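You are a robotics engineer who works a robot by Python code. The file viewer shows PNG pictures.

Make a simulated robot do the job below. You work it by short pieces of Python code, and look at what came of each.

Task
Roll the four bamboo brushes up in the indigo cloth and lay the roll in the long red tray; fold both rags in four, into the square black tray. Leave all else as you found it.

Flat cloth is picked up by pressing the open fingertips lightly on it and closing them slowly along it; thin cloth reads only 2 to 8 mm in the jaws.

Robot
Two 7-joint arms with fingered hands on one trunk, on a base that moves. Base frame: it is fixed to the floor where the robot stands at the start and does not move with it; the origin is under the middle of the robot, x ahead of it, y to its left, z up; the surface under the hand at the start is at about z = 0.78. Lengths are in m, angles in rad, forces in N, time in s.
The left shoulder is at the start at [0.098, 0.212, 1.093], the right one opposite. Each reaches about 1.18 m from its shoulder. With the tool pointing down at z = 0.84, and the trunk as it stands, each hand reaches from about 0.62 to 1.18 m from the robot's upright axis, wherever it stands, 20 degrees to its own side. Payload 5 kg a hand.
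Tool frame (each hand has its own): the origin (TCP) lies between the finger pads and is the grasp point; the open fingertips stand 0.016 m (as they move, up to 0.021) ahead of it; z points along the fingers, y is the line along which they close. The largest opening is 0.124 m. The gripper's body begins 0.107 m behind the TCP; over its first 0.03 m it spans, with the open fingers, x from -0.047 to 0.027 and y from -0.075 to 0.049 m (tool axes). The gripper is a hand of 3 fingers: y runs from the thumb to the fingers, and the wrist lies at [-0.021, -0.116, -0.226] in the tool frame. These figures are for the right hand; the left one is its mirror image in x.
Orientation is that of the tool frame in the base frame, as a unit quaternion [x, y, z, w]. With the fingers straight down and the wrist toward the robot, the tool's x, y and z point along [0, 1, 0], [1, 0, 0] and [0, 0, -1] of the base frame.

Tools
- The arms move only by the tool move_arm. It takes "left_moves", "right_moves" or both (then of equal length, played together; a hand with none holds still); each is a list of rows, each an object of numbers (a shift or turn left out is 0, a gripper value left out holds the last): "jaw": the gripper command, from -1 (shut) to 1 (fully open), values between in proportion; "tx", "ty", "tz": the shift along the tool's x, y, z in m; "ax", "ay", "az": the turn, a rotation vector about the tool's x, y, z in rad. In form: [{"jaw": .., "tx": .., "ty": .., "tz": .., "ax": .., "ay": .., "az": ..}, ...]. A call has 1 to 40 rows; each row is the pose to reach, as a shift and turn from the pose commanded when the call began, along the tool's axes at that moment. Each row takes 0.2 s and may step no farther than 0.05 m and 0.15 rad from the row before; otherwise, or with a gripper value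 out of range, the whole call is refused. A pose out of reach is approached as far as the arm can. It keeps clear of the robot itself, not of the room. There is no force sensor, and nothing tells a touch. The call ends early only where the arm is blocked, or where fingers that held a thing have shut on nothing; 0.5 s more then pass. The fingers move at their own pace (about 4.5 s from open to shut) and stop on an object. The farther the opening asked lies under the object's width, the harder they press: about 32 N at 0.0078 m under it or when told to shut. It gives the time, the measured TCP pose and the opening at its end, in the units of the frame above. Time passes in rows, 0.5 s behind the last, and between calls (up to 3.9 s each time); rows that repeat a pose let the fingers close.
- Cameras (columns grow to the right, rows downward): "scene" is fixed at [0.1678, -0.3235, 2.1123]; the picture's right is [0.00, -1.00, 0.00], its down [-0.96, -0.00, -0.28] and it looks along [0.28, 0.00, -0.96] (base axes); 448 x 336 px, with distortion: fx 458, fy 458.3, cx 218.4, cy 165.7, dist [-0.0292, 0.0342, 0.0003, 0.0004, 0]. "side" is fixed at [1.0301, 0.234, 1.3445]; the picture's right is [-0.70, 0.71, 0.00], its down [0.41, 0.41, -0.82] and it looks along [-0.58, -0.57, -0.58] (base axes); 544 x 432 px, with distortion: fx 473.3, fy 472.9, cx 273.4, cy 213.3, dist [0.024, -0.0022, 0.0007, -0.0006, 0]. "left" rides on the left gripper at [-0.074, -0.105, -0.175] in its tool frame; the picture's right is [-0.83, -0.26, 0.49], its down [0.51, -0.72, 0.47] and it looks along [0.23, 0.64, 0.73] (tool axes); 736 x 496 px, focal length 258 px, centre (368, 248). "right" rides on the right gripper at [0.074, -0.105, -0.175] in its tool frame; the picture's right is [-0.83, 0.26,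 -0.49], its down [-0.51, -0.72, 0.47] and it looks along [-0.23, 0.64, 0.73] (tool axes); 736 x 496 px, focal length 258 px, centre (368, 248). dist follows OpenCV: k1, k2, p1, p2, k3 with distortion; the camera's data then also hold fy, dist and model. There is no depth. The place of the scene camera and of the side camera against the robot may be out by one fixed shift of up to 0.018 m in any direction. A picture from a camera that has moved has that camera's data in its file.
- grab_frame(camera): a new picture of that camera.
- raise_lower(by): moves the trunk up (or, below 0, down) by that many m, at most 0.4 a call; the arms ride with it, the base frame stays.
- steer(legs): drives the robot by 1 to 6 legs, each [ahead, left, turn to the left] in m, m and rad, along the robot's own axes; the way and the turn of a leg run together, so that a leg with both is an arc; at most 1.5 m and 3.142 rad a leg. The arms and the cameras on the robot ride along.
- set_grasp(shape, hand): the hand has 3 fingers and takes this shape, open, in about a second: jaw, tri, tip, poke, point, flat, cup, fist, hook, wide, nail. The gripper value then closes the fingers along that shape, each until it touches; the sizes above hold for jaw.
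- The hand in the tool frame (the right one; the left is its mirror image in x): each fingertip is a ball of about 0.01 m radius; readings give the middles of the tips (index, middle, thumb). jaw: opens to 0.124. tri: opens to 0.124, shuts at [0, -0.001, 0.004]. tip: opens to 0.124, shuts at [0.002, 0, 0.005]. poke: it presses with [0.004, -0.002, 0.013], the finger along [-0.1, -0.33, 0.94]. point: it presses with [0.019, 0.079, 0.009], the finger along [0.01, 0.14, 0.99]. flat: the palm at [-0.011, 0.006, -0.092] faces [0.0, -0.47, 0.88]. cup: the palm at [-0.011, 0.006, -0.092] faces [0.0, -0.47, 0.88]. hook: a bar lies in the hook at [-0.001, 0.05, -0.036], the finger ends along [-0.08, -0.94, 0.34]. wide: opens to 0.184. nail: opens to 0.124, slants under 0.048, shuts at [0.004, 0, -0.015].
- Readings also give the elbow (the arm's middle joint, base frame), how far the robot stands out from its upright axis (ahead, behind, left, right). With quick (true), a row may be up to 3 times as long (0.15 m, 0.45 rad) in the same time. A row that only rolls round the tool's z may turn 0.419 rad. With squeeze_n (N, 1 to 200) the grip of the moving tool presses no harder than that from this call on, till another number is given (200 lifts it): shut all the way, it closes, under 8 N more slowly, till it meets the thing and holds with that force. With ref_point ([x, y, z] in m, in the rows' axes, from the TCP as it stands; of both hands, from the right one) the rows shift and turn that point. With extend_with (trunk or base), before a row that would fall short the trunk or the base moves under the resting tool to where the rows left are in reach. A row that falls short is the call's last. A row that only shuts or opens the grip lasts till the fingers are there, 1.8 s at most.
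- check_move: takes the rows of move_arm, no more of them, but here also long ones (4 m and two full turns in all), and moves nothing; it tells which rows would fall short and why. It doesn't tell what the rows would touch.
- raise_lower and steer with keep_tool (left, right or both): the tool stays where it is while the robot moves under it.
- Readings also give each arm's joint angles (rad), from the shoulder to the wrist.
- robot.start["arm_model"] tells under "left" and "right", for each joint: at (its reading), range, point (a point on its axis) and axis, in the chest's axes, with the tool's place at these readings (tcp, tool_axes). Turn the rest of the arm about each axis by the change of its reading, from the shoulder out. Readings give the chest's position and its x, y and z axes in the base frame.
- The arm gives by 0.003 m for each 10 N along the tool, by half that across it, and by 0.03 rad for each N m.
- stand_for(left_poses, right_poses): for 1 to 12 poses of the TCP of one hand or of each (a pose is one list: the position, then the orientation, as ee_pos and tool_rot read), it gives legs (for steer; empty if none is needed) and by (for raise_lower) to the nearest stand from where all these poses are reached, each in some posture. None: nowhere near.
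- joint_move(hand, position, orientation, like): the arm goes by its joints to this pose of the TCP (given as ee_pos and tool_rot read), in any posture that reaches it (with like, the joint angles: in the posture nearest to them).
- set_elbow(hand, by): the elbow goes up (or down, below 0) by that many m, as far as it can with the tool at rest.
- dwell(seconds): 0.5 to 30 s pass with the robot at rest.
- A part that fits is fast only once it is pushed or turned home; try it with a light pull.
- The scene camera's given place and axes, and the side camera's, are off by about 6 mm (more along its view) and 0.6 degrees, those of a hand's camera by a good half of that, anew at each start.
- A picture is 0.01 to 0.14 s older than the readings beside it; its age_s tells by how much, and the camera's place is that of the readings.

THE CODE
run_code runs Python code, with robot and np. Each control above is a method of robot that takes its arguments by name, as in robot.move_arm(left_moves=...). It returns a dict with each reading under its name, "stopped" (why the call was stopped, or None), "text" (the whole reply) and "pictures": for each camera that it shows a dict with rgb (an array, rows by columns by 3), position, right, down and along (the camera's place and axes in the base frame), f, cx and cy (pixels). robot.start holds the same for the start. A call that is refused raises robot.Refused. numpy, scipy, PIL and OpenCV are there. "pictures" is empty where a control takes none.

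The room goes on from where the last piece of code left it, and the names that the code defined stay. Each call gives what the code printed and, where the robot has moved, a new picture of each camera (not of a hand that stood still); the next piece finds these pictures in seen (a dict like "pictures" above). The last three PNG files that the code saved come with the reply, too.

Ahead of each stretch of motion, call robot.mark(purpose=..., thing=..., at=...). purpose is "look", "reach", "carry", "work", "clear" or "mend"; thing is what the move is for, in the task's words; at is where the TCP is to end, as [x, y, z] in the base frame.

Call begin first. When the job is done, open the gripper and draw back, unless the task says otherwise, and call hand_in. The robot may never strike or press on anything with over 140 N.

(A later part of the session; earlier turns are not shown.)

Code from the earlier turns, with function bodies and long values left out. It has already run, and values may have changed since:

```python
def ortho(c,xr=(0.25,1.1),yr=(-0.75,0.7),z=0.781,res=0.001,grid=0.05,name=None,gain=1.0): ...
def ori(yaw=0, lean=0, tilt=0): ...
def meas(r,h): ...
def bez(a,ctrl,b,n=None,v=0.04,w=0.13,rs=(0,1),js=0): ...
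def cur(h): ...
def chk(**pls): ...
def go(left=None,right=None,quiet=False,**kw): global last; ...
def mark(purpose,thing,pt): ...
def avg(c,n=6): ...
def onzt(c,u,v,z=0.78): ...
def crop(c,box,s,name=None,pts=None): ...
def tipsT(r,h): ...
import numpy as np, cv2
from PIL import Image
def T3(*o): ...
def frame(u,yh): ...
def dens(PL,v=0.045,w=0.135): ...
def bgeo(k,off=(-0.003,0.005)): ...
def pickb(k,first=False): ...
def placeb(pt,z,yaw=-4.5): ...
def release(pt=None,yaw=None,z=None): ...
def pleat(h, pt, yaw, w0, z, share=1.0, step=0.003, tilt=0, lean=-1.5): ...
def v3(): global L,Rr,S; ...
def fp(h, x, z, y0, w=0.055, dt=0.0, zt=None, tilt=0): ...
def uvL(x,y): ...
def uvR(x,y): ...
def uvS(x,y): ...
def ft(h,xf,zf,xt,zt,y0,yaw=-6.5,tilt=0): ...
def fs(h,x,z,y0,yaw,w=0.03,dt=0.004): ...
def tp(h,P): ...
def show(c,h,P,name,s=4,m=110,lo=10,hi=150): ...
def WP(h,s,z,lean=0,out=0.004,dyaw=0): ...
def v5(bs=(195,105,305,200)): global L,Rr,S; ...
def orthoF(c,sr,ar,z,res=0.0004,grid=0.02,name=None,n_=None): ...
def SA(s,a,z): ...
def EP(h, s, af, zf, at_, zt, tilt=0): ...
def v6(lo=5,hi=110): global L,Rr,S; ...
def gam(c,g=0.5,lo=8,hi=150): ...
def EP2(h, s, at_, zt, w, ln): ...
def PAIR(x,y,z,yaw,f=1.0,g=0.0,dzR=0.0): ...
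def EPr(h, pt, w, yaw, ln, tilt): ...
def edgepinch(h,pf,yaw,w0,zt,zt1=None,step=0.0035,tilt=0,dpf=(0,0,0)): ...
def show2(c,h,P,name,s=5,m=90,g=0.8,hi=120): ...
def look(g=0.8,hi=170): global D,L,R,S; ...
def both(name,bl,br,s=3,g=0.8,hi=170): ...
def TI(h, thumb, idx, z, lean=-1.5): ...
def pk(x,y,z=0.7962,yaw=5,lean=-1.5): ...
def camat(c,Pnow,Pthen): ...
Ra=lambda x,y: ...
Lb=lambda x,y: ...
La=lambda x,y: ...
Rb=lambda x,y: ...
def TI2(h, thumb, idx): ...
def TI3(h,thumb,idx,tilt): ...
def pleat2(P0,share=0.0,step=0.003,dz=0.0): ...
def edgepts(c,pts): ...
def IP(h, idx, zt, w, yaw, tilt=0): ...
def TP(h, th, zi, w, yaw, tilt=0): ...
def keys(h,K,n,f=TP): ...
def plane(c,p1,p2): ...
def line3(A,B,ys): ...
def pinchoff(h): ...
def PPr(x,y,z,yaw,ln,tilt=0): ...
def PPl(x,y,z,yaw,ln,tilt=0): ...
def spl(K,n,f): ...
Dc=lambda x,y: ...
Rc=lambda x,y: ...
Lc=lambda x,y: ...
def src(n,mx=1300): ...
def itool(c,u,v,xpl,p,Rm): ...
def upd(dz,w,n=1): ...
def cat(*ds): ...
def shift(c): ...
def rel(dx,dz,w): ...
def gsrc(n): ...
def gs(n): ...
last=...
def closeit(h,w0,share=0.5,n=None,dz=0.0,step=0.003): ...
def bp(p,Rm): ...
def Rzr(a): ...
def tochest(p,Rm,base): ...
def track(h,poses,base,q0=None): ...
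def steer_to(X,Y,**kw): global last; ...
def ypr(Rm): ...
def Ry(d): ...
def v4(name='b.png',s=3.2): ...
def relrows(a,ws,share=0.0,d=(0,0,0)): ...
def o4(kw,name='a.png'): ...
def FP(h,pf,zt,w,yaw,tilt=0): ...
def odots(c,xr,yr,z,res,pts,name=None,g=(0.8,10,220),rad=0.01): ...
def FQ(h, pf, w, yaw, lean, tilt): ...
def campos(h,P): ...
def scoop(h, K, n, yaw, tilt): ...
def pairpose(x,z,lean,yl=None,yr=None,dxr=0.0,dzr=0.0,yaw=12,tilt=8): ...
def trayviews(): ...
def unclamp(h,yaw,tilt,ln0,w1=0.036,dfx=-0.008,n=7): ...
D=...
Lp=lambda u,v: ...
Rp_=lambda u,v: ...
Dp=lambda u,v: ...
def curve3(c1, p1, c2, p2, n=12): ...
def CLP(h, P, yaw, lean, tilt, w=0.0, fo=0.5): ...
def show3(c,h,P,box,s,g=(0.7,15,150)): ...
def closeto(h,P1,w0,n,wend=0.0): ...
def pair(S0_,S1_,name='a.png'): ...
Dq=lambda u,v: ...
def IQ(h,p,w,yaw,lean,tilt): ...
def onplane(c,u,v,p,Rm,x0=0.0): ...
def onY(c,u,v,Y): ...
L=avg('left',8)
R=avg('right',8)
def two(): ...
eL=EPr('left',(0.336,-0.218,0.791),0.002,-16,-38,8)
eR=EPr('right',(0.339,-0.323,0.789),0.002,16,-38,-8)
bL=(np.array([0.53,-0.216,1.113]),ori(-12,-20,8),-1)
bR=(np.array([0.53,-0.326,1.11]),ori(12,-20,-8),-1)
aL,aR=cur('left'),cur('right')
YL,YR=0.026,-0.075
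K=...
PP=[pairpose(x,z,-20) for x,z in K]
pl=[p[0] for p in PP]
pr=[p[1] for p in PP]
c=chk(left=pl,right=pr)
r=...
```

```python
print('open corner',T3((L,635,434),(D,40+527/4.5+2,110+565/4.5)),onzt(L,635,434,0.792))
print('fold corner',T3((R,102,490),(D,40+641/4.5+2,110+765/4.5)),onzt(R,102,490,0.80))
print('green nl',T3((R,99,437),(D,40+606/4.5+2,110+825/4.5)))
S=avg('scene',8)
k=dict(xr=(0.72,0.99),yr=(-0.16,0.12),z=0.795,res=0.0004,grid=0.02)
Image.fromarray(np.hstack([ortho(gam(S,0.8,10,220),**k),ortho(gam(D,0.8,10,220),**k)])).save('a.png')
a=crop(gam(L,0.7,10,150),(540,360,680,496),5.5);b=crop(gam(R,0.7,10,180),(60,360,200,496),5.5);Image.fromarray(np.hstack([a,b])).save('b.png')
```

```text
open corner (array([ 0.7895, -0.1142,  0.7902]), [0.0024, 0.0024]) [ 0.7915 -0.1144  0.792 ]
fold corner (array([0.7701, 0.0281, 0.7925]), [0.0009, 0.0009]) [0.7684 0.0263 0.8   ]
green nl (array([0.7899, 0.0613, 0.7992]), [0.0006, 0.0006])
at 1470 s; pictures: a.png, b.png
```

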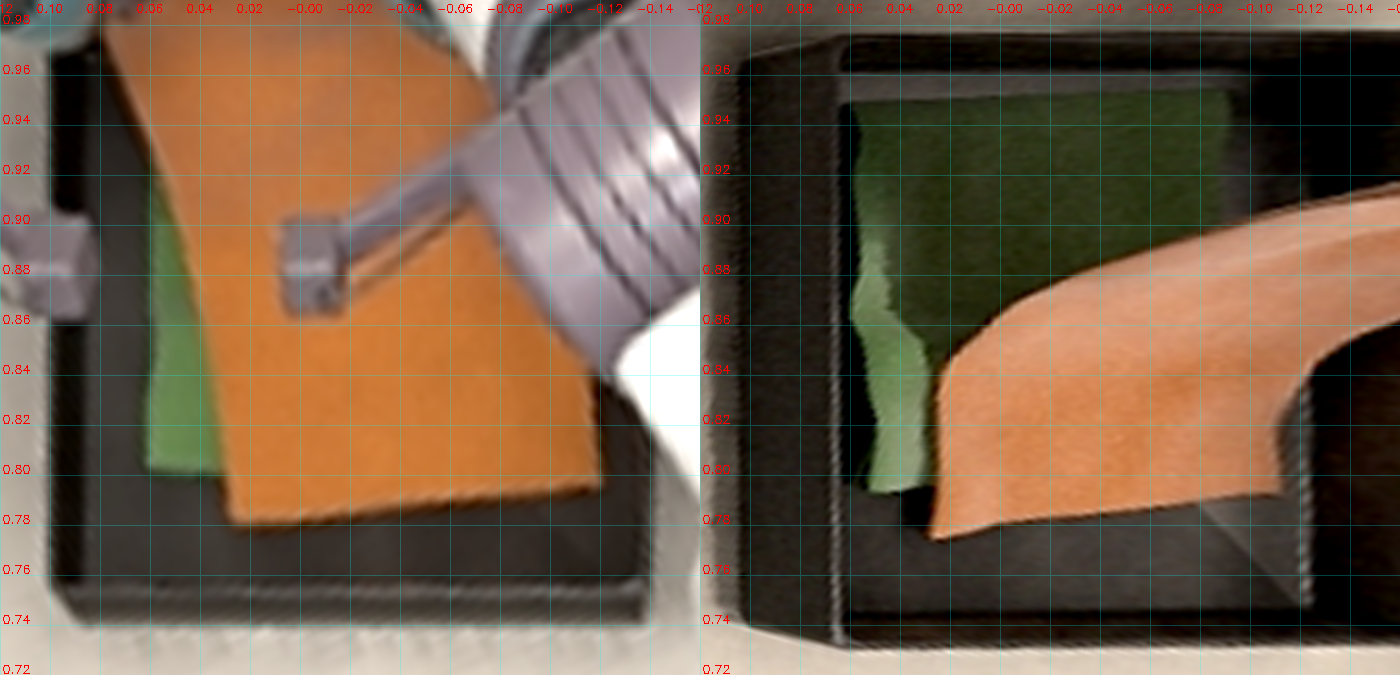

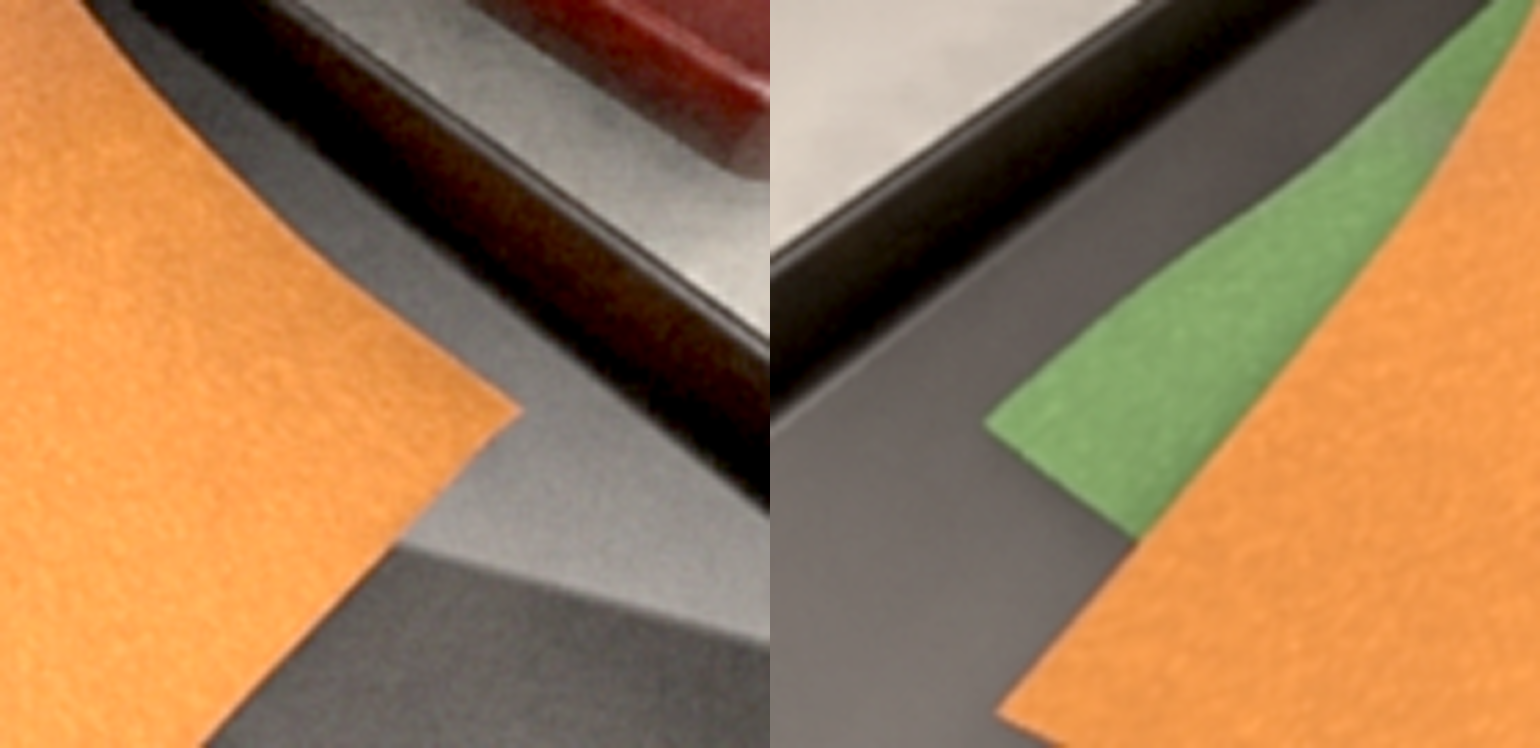

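```python
print('R top corner',T3((L,300+441/2.6,170+97/2.6),(D,40+160/4.5+2,110+168/4.5)),meas(last,'right')[0])
print('L top corner',T3((R,130+(1128-780)/2.6,170+113/2.6),(D,40+147/4.5+2,110+320/4.5)),meas(last,'left')[0])
print('hem near R',T3((L,300+400/2.6,170+170/2.6),(R,130+(1385-780)/2.6,170+303/2.6)))
print('hem near L',T3((L,300+195/2.6,170+295/2.6),(R,130+(1180-780)/2.6,170+168/2.6)))
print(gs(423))
```

```text
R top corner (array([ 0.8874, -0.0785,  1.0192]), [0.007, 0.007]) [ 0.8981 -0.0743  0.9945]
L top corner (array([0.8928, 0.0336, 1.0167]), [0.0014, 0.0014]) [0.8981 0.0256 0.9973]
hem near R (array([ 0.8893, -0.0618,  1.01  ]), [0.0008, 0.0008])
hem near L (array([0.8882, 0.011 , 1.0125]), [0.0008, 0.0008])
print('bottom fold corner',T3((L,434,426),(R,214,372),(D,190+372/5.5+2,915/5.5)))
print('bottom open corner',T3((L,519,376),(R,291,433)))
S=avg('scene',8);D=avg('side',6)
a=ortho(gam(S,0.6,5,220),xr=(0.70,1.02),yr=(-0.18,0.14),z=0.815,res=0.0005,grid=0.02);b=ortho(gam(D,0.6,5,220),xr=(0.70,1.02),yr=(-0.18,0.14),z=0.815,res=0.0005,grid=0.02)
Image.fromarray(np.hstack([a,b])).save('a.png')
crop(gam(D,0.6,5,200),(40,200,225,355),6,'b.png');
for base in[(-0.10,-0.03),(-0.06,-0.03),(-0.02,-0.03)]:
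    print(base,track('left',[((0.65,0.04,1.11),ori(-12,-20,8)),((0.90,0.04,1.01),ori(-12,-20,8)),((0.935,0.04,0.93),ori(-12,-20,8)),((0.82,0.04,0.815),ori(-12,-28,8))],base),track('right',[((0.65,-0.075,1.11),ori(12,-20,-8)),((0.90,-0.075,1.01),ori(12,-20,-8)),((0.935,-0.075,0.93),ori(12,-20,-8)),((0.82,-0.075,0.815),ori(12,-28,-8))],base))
at 1470 s; pictures: none, as the robot has not moved
```

```python
def pair2(s,h,lean,psi,lat=0.0,sp=0.100):
    ax=np.array([0.993,0.12,0]);la=np.array([-0.12,0.993,0]);c=np.array([0.7805,-0.0435,0.798])+s*ax+lat*la+[0,0,h]
    d=np.array([-np.sin(np.radians(psi)),np.cos(np.radians(psi)),0])*sp/2
    return (c+d+[0,0,0.003],ori(-12+psi,lean,8),-1),(c-d,ori(12+psi,lean,-8),-1)
hs=[0.182,0.162,0.143,0.128,0.115,0.100,0.082,0.064,0.048,0.037,0.032];ss=[0.122,0.124,0.122,0.112,0.095,0.076,0.060,0.048,0.041,0.039,0.038]
PP=[pair2(s,h,-20-12*np.clip((i-2)/7,0,1),7*min(1,(i+1)/4),0.005*max(0,1-(i+1)/5)) for i,(s,h) in enumerate(zip(ss,hs))]
pl=[p[0] for p in PP];pr=[p[1] for p in PP];print(pl[-1][0],pr[-1][0])
c=chk(left=pl,right=pr)
if 'every row' in c['text']:
    mark('work','orange rag, second fold in the black tray',pr[-1][0])
    r=go(left=pl,right=pr);trayviews()
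    a=crop(gam(L,0.7,10,150),(330,180,550,400),3.6);b=crop(gam(R,0.7,10,180),(185,180,405,400),3.6);Image.fromarray(np.hstack([a,b])).save('b.png')
```

```text
[0.8121 0.0107 0.833 ] [ 0.8243 -0.0886  0.83  ]
CHECK every row is in reach
left fingertips at the last pose, as now bent (base frame): [[0.752, -0.329, 0.833], [0.761, -0.306, 0.828], [0.743, -0.314, 0.825]]
right fingertips at the last pose, as now bent (base frame): [[0.726, -0.408, 0.828], [0.724, -0.428, 0.824], [0.712, -0.414, 0.819]]
t 1473.6 left at [0.8123 0.01   0.8327] err mm [ 0.2 -0.7 -0.3] rot [0.001 0.004 0.   ] w 0.0 tips [[-0.0086, 0.0079, 0.0059], [0.0162, 0.0036, 0.0048], [0.0006, -0.0091, 0.0048]]
t 1473.6 right at [ 0.8253 -0.0884  0.8305] err mm [0.9 0.2 0.5] rot [ 0.003  0.003 -0.002] w 0.0 tips [[0.0033, 0.0058, 0.0055], [-0.0161, 0.0017, 0.0059], [-0.0032, -0.0123, 0.0045]]
at 1474 s; pictures: scene, right, left, side, a.png, b.png
```

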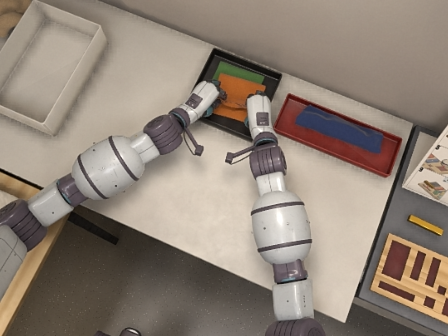

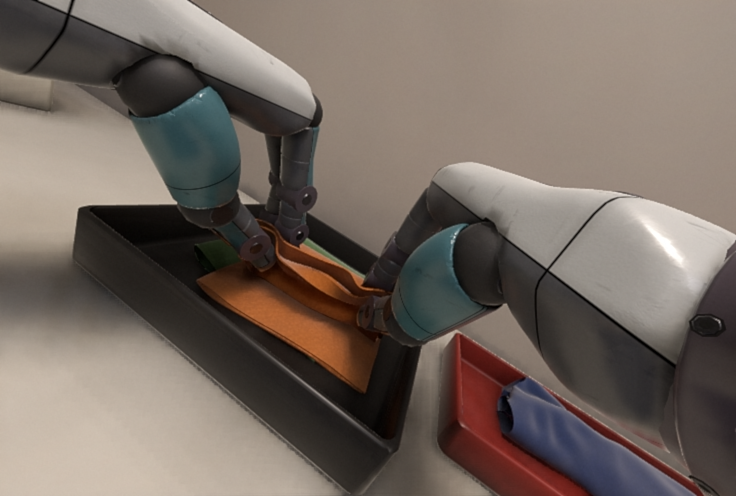

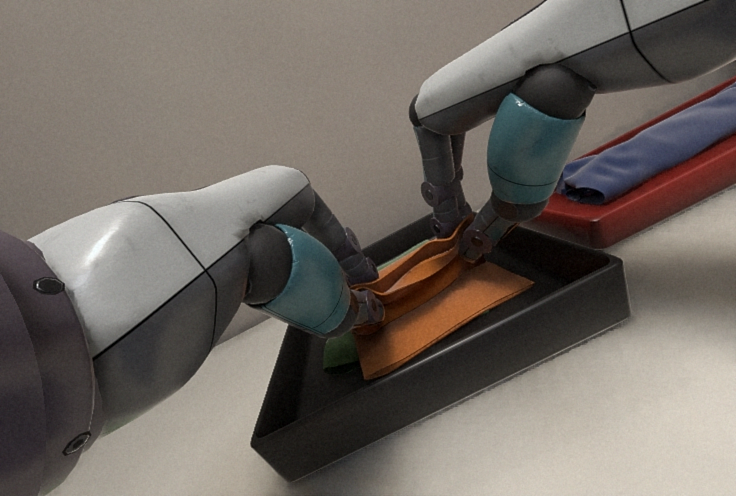

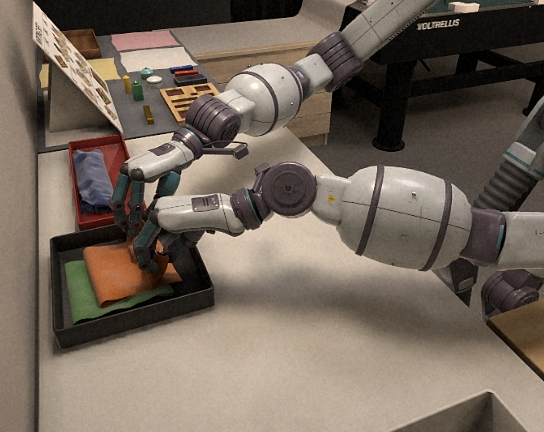

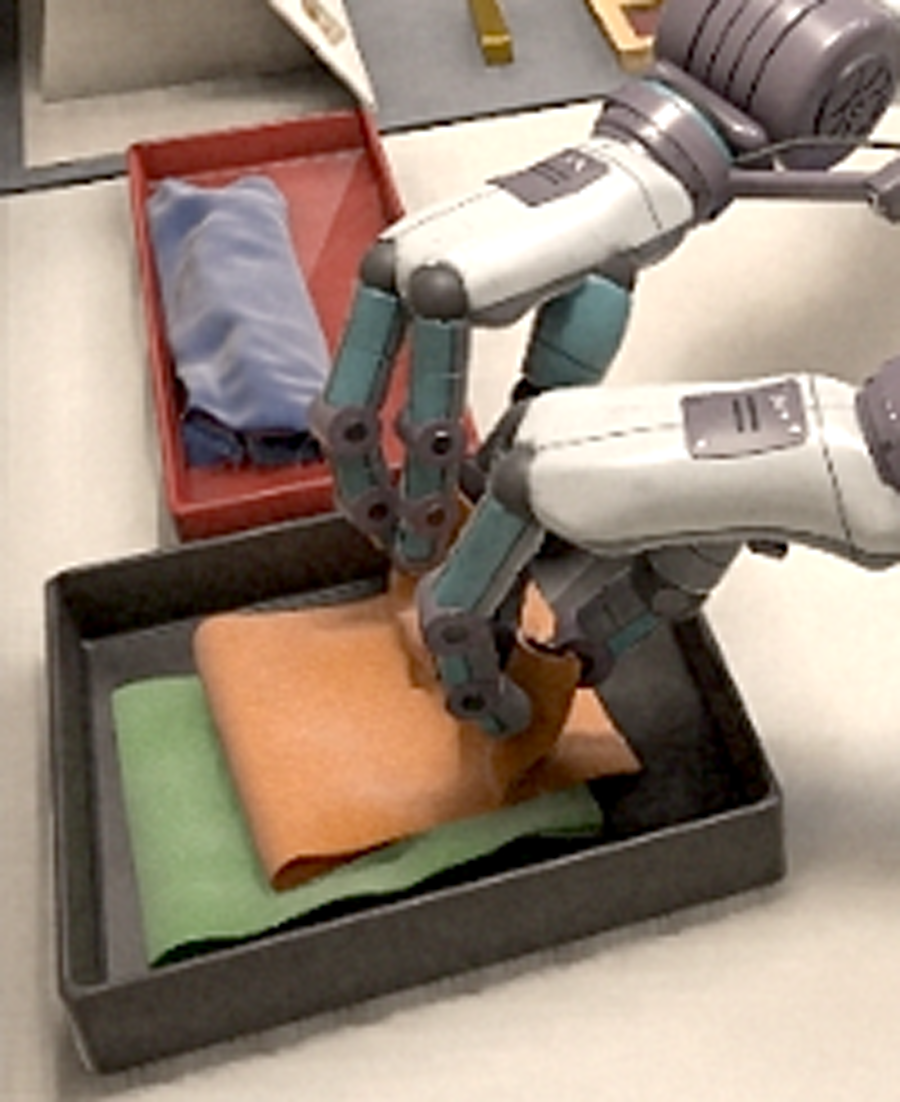

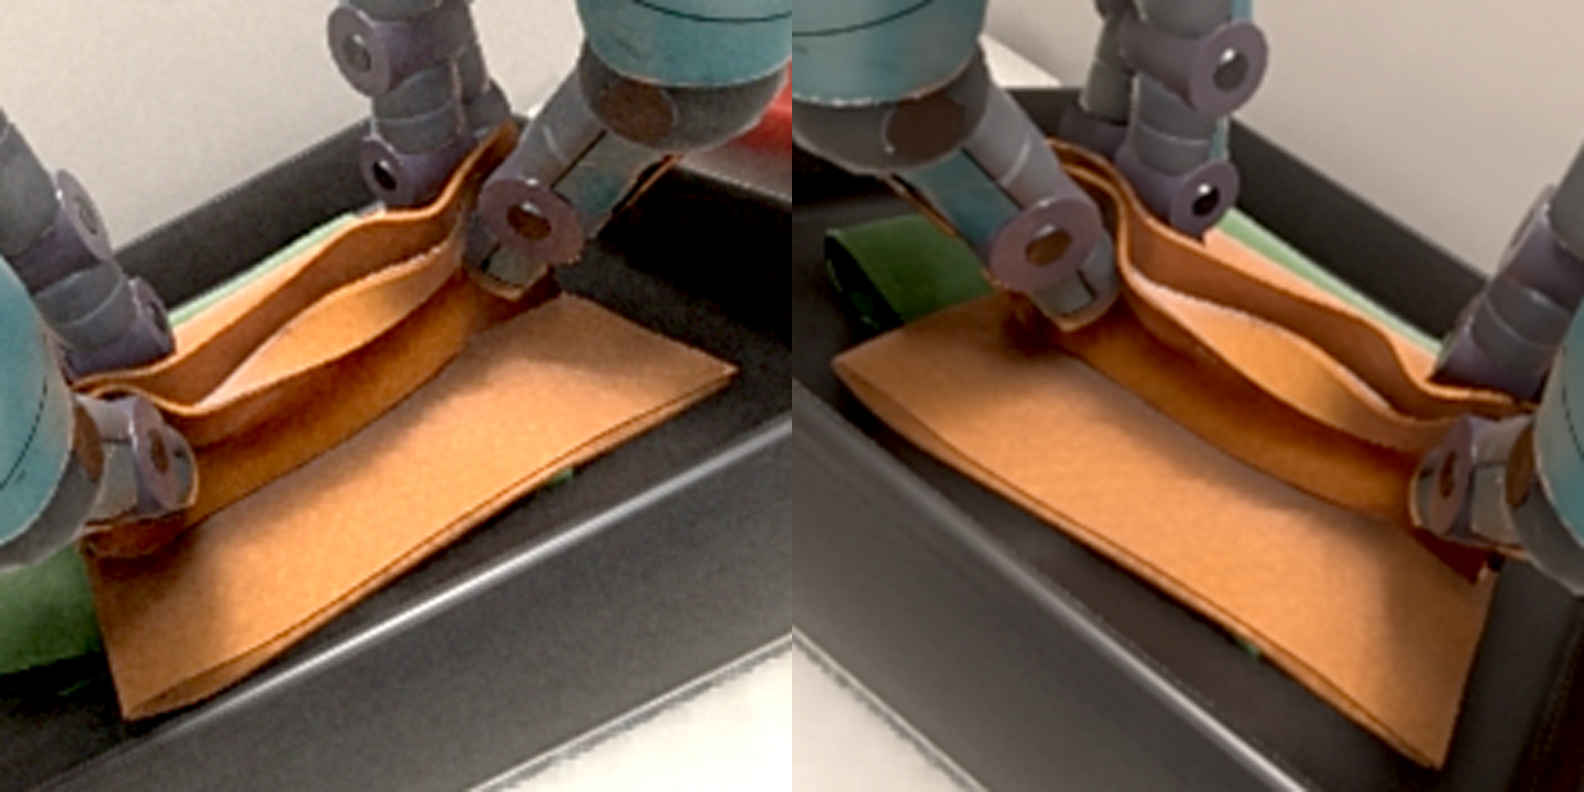

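```python
S=avg('scene',8);D=avg('side',6)
k=dict(xr=(0.72,0.99),yr=(-0.16,0.12),z=0.805,res=0.0004,grid=0.02)
Image.fromarray(np.hstack([ortho(gam(S,0.8,10,220),**k),ortho(gam(D,0.8,10,220),**k)])).save('a.png')
print('tail',T3((L,330+737/3.6,180+370/3.6),(R,185+(1438-792)/3.6,180+768/3.6)),T3((L,330+125/3.6,180+720/3.6),(R,185+(832-792)/3.6,180+362/3.6)))
print('fold L',onzt(D,40+272/4.5+2,110+875/4.5,0.806),'fold R',onzt(D,40+193/4.5+2,110+640/4.5,0.803))
```

```text
tail (array([ 0.799 , -0.1209,  0.779 ]), [0.003, 0.003]) (array([0.7786, 0.0348, 0.7878]), [0.0024, 0.0024])
fold L [0.9023 0.0491 0.806 ] fold R [ 0.9191 -0.0963  0.803 ]
at 1474 s; pictures: a.png
```

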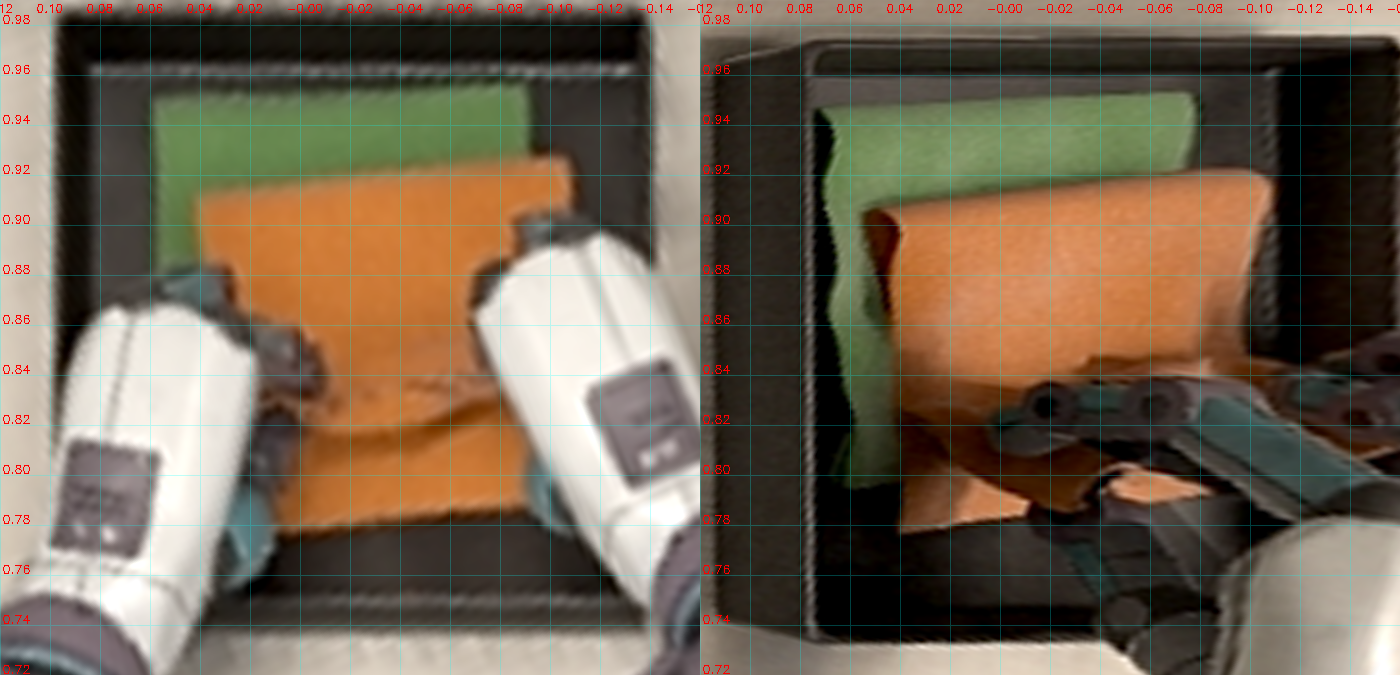

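```python
D=avg('side',10)
crop(gam(D,0.6,5,200),(80,225,195,320),9,'a.png')
crop(gam(avg('left',6),0.6,10,150),(320,200,550,400),4.6,'b.png');
```

```text
at 1474 s; pictures: a.png, b.png
```

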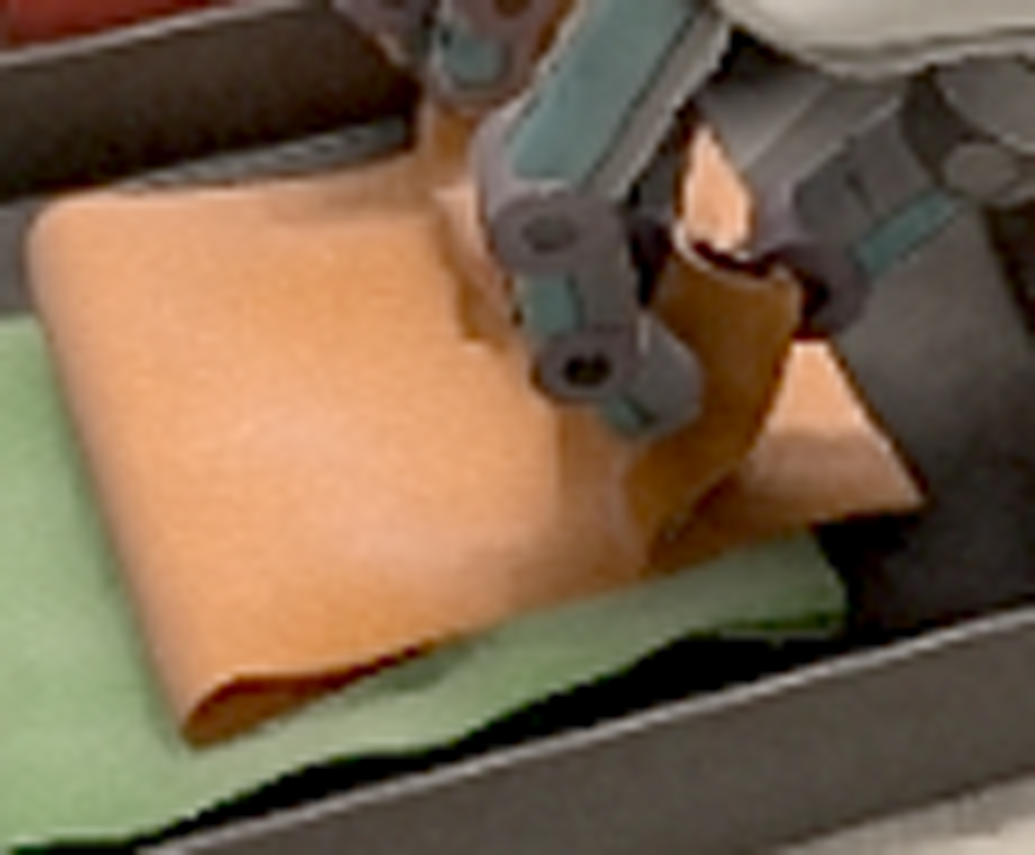

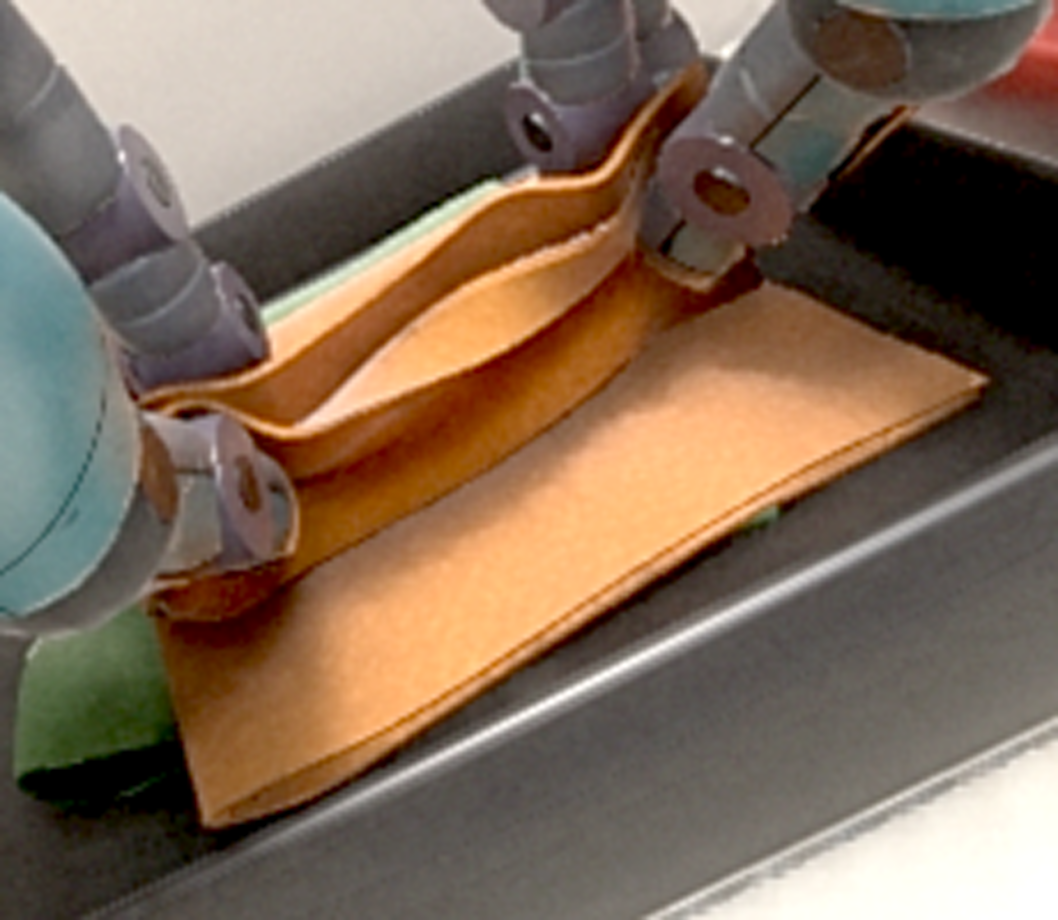

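```python
def dpt(u,v): return 80+u/9-0.5+2,225+v/9-0.5
low=[onzt(D,*dpt(925,503),0.793),onzt(D,*dpt(812,528),0.799),onzt(D,*dpt(650,575),0.801),onzt(D,*dpt(205,745),0.800)]
print(np.round(low,4))
for Y in(0.035,0.028): print(Y,np.round([onY(D,*dpt(u,v),Y) for u,v in((650,565),(715,485),(765,425),(800,290),(740,280))],4))
print(np.round([onY(D,*dpt(u,v),0.047) for u,v in((185,725),(230,680),(330,672),(430,645))],4))
print('top hem L',T3((R,185+(1055-792)/3.6,180+142/3.6),(D,*dpt(745,278))))
```

```text
[[0.7715 0.0293 0.793 ]
 [0.793  0.0346 0.799 ]
 [0.8227 0.038  0.801 ]
 [0.9009 0.0499 0.8   ]]
0.035 [[0.8228 0.035  0.8005]
 [0.809  0.035  0.8153]
 [0.7985 0.035  0.8263]
 [0.7886 0.035  0.8549]
 [0.7985 0.035  0.8603]]
0.028 [[0.8225 0.028  0.7941]
 [0.8085 0.028  0.8091]
 [0.7979 0.028  0.8202]
 [0.7879 0.028  0.8491]
 [0.7979 0.028  0.8546]]
[[0.9046 0.047  0.8027]
 [0.8956 0.047  0.8102]
 [0.8796 0.047  0.8061]
 [0.8625 0.047  0.8063]]
top hem L (array([0.797 , 0.0178, 0.8483]), [0.0019, 0.0019])
at 1474 s; pictures: none, as the robot has not moved
```

```python
pl=unclamp('left',-5,8,-32);pr=unclamp('right',19,-8,-32)
print([ypr(a[1])[1] for a in pl],tp('left',pl[-1]),tp('right',pr[-1]))
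for q,sg in((pl,1),(pr,-1)):
    e=q[-1];q+=[(e[0]+[-0.003,0,0.010],e[1],e[2]),(e[0]+[-0.008,0.002*sg,0.028],e[1],e[2]),(e[0]+[-0.018,0.008*sg,0.052],e[1],e[2]),(e[0]+[-0.034,0.018*sg,0.075],e[1],e[2])]
PL=dens(dict(left=pl,right=pr));c=chk(**PL)
if 'every row' in c['text']:
    mark('clear','orange rag',pr[-1][0])
    r=go(**PL);trayviews()
```

```text
[np.float64(-19.4), np.float64(-17.9), np.float64(-16.7), np.float64(-15.8), np.float64(-14.9), np.float64(-14.2), np.float64(-13.6)] [[0.8138 0.0002 0.8392]
 [0.8173 0.025  0.8359]
 [0.7599 0.014  0.8258]] [[ 0.8231 -0.0761  0.8362]
 [ 0.8325 -0.0993  0.8329]
 [ 0.7742 -0.1025  0.8228]]
CHECK every row is in reach
left fingertips at the last pose, as now bent (base frame): [[0.705, -0.287, 0.908], [0.713, -0.264, 0.905], [0.695, -0.272, 0.905]]
right fingertips at the last pose, as now bent (base frame): [[0.663, -0.406, 0.905], [0.659, -0.426, 0.901], [0.646, -0.412, 0.901]]
t 1476.4 left at [0.753  0.0297 0.9114] err mm [-0.1 -0.5  0.1] rot [ 0.003 -0.     0.   ] w 0.0346 tips [[-0.0081, 0.0264, 0.0055], [0.0158, 0.0284, 0.0055], [-0.0004, -0.0291, 0.0038]]
t 1476.4 right at [ 0.7663 -0.1122  0.9086] err mm [ 0.1 -0.1  0.3] rot [ 0.002 -0.001  0.002] w 0.0351 tips [[0.0086, 0.0279, 0.0052], [-0.0157, 0.0276, 0.005], [0.0011, -0.0292, 0.0041]]
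at 1476 s; pictures: scene, right, left, side, a.png, b.png
```

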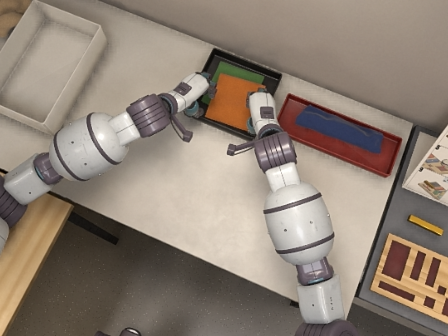

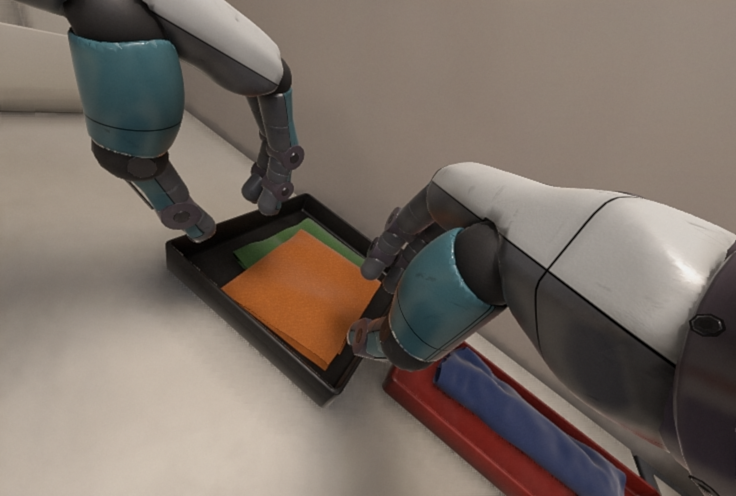

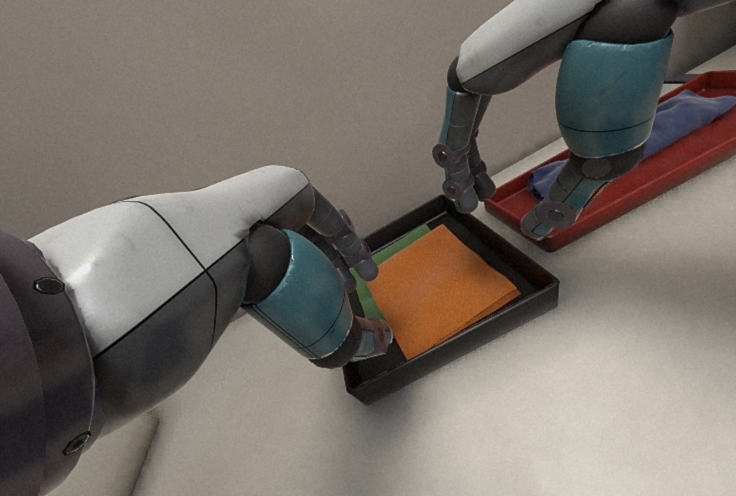

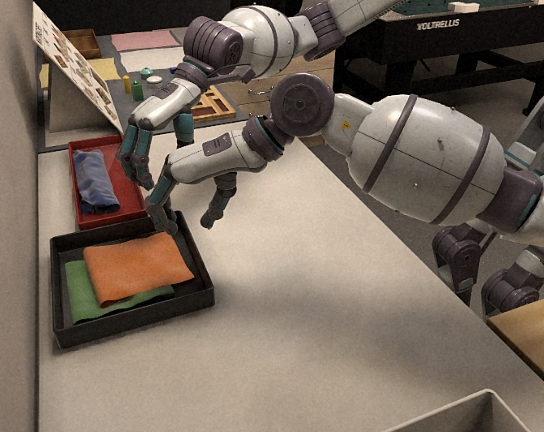

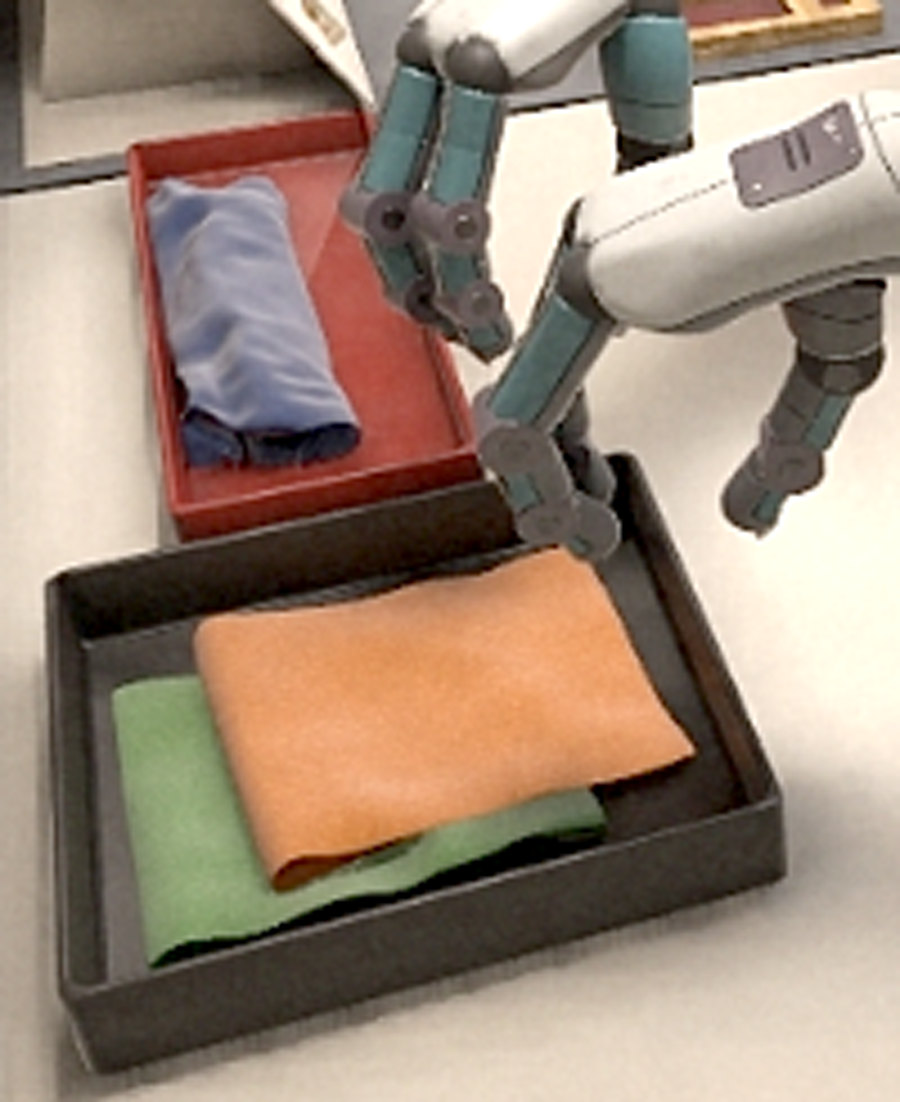

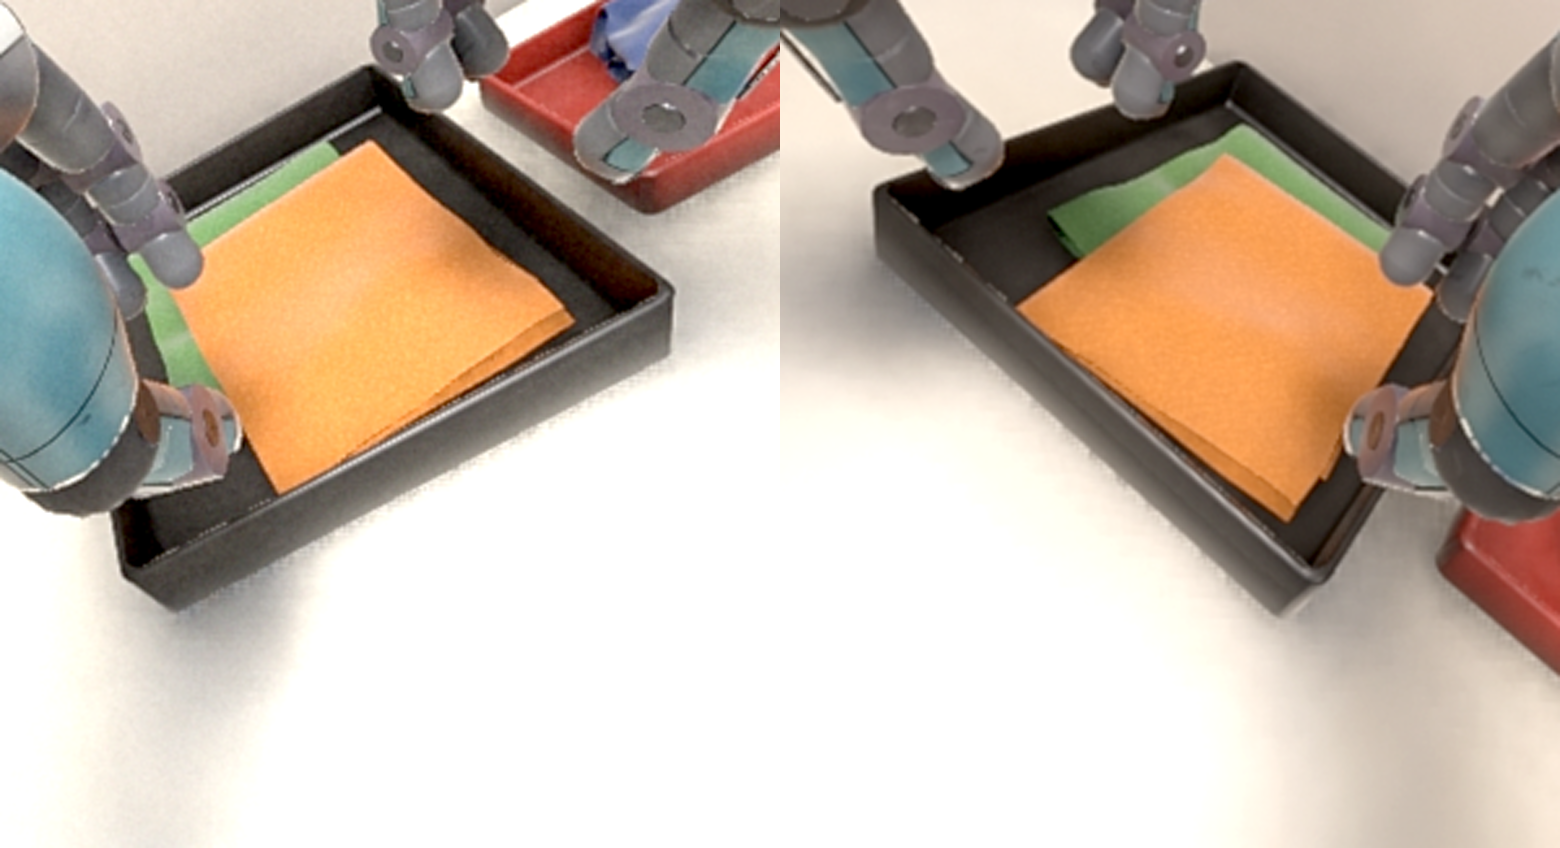

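```python
print('top open A',T3((L,300+574/2.6,170+322/2.6),(R,130+(1288-780)/2.6,170+520/2.6)),'top open B',T3((L,300+563/2.6,170+307/2.6),(R,130+(1298-780)/2.6,170+506/2.6)))
print('tail open',onzt(R,130+(1329-780)/2.6,170+480/2.6,0.79))
print('top fold',T3((R,130+(1017-780)/2.6,170+305/2.6),(D,40+695/4.5+2,110+752/4.5)))
aL,aR=cur('left'),cur('right')
bL=(np.array([0.53,0.17,1.00]),ori(-12,-12,4),1.0);bR=(np.array([0.53,-0.27,1.00]),ori(12,-12,-4),1.0)
pl=bez(aL,[aL[0]+[-0.04,0.02,0.07]],bL,n=12);pr=bez(aR,[aR[0]+[-0.04,-0.02,0.07]],bR,n=12)
c=chk(left=pl,right=pr)
if 'every row' in c['text']:
    mark('clear','trays',bR[0])
    r=go(left=pl,right=pr);look();S=avg('scene',8)
    k=dict(xr=(0.70,1.0),yr=(-0.58,0.13),z=0.797,res=0.0005,grid=0.02)
    Image.fromarray(np.vstack([ortho(gam(S,0.8,10,220),**k),ortho(gam(D,0.8,10,220),**k)])).save('a.png')
```

```text
top open A (array([ 0.7715, -0.1171,  0.776 ]), [0.0023, 0.0023]) top open B (array([ 0.7771, -0.1168,  0.7807]), [0.0027, 0.0027])
tail open [ 0.7873 -0.1211  0.79  ]
top fold (array([0.7513, 0.0297, 0.7939]), [0.0006, 0.0006])
CHECK every row is in reach
left fingertips at the last pose, as now bent (base frame): [[0.571, -0.08, 1.001], [0.586, -0.061, 1.0], [0.531, -0.042, 0.99]]
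right fingertips at the last pose, as now bent (base frame): [[0.407, -0.457, 1.001], [0.402, -0.481, 1.0], [0.351, -0.454, 0.99]]
t 1479.3 left at [0.53   0.1687 1.0003] err mm [ 0.  -1.3  0.3] rot [-0.003 -0.001  0.003] w 0.1167 tips [[-0.0081, 0.0709, 0.0042], [0.0156, 0.0722, 0.0052], [-0.0004, -0.0713, 0.0015]]
t 1479.3 right at [ 0.5302 -0.2699  1.001 ] err mm [0.2 0.1 1. ] rot [-0.004 -0.003  0.003] w 0.1178 tips [[0.0083, 0.0701, 0.0036], [-0.0158, 0.0718, 0.0051], [0.0, -0.0717, 0.0022]]
at 1483 s; pictures: scene, right, left, side, a.png
```

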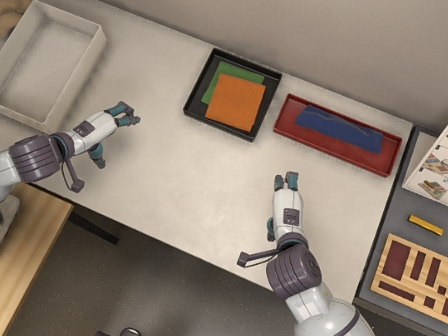

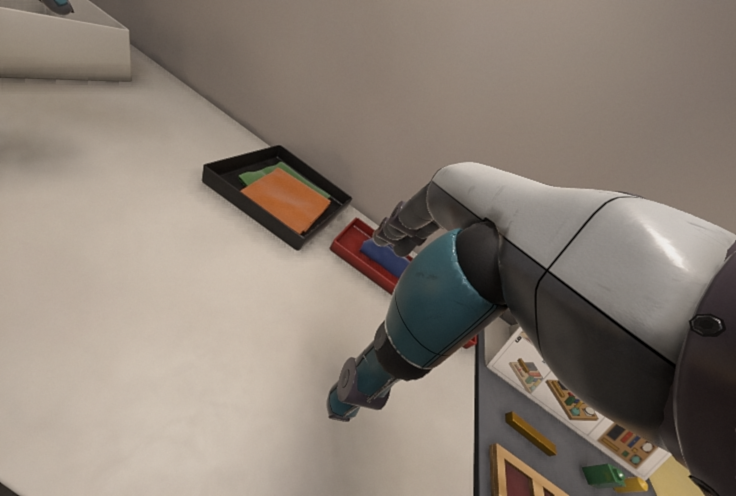

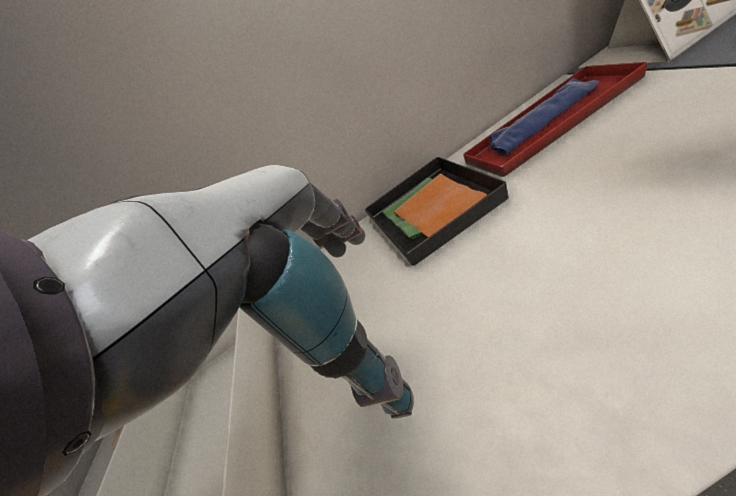

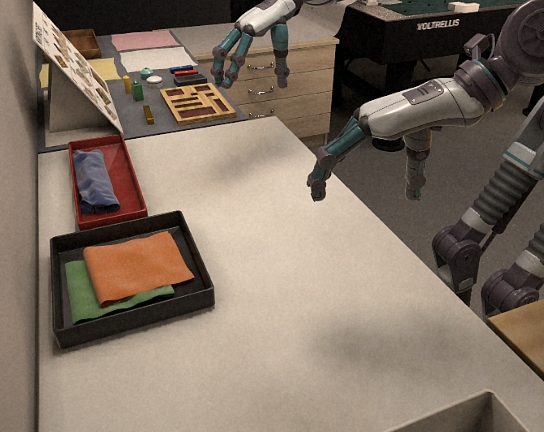

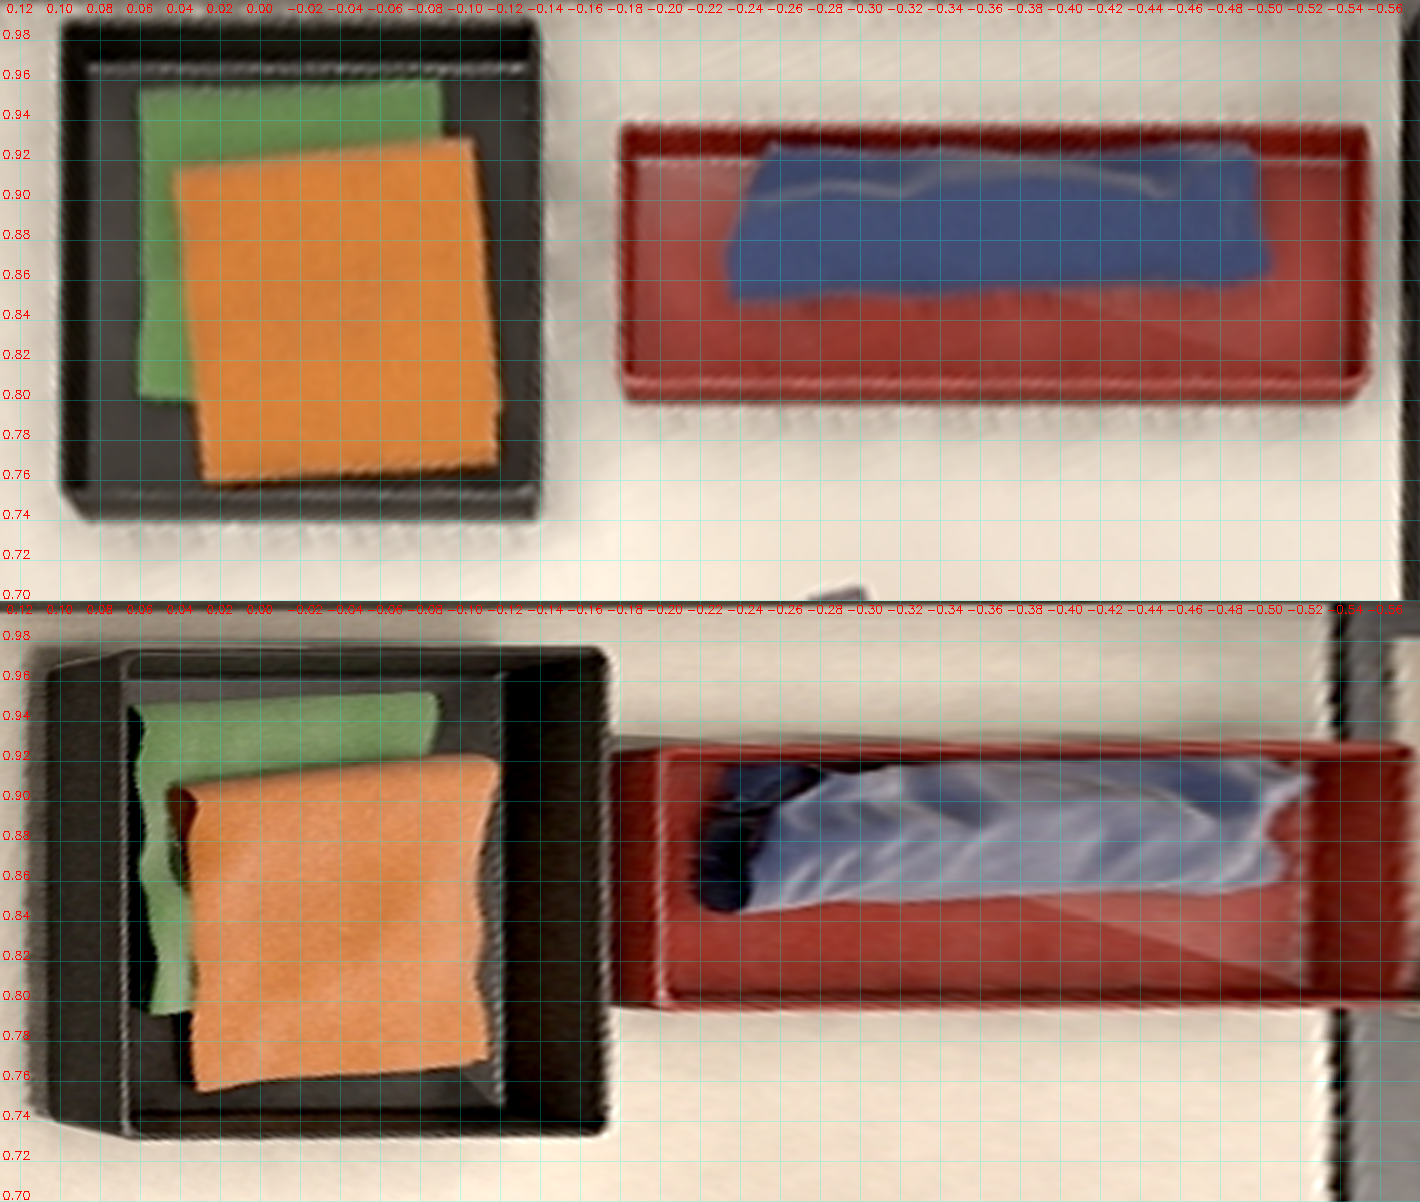

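```python
p0=robot.start['pictures'];print(p0.keys())
a=np.hstack([cv2.resize(p0['scene']['rgb'],None,fx=1.8,fy=1.8,interpolation=cv2.INTER_CUBIC),cv2.resize(S['rgb'],None,fx=1.8,fy=1.8,interpolation=cv2.INTER_CUBIC)]);Image.fromarray(a).save('a.png')
b=np.hstack([cv2.resize(p0['side']['rgb'],None,fx=1.5,fy=1.5,interpolation=cv2.INTER_CUBIC),cv2.resize(D['rgb'],None,fx=1.5,fy=1.5,interpolation=cv2.INTER_CUBIC)]);Image.fromarray(b).save('b.png')
Image.fromarray(np.hstack([crop(gam(avg('side',8),0.6,5,200),(60,130,160,235),7),crop(gam(avg('left',8),0.7,10,170),(470,60,620,165),7)])).save('c.png')
```

```text
dict_keys(['scene', 'right', 'left', 'side'])
at 1488 s; pictures: a.png, b.png, c.png
```

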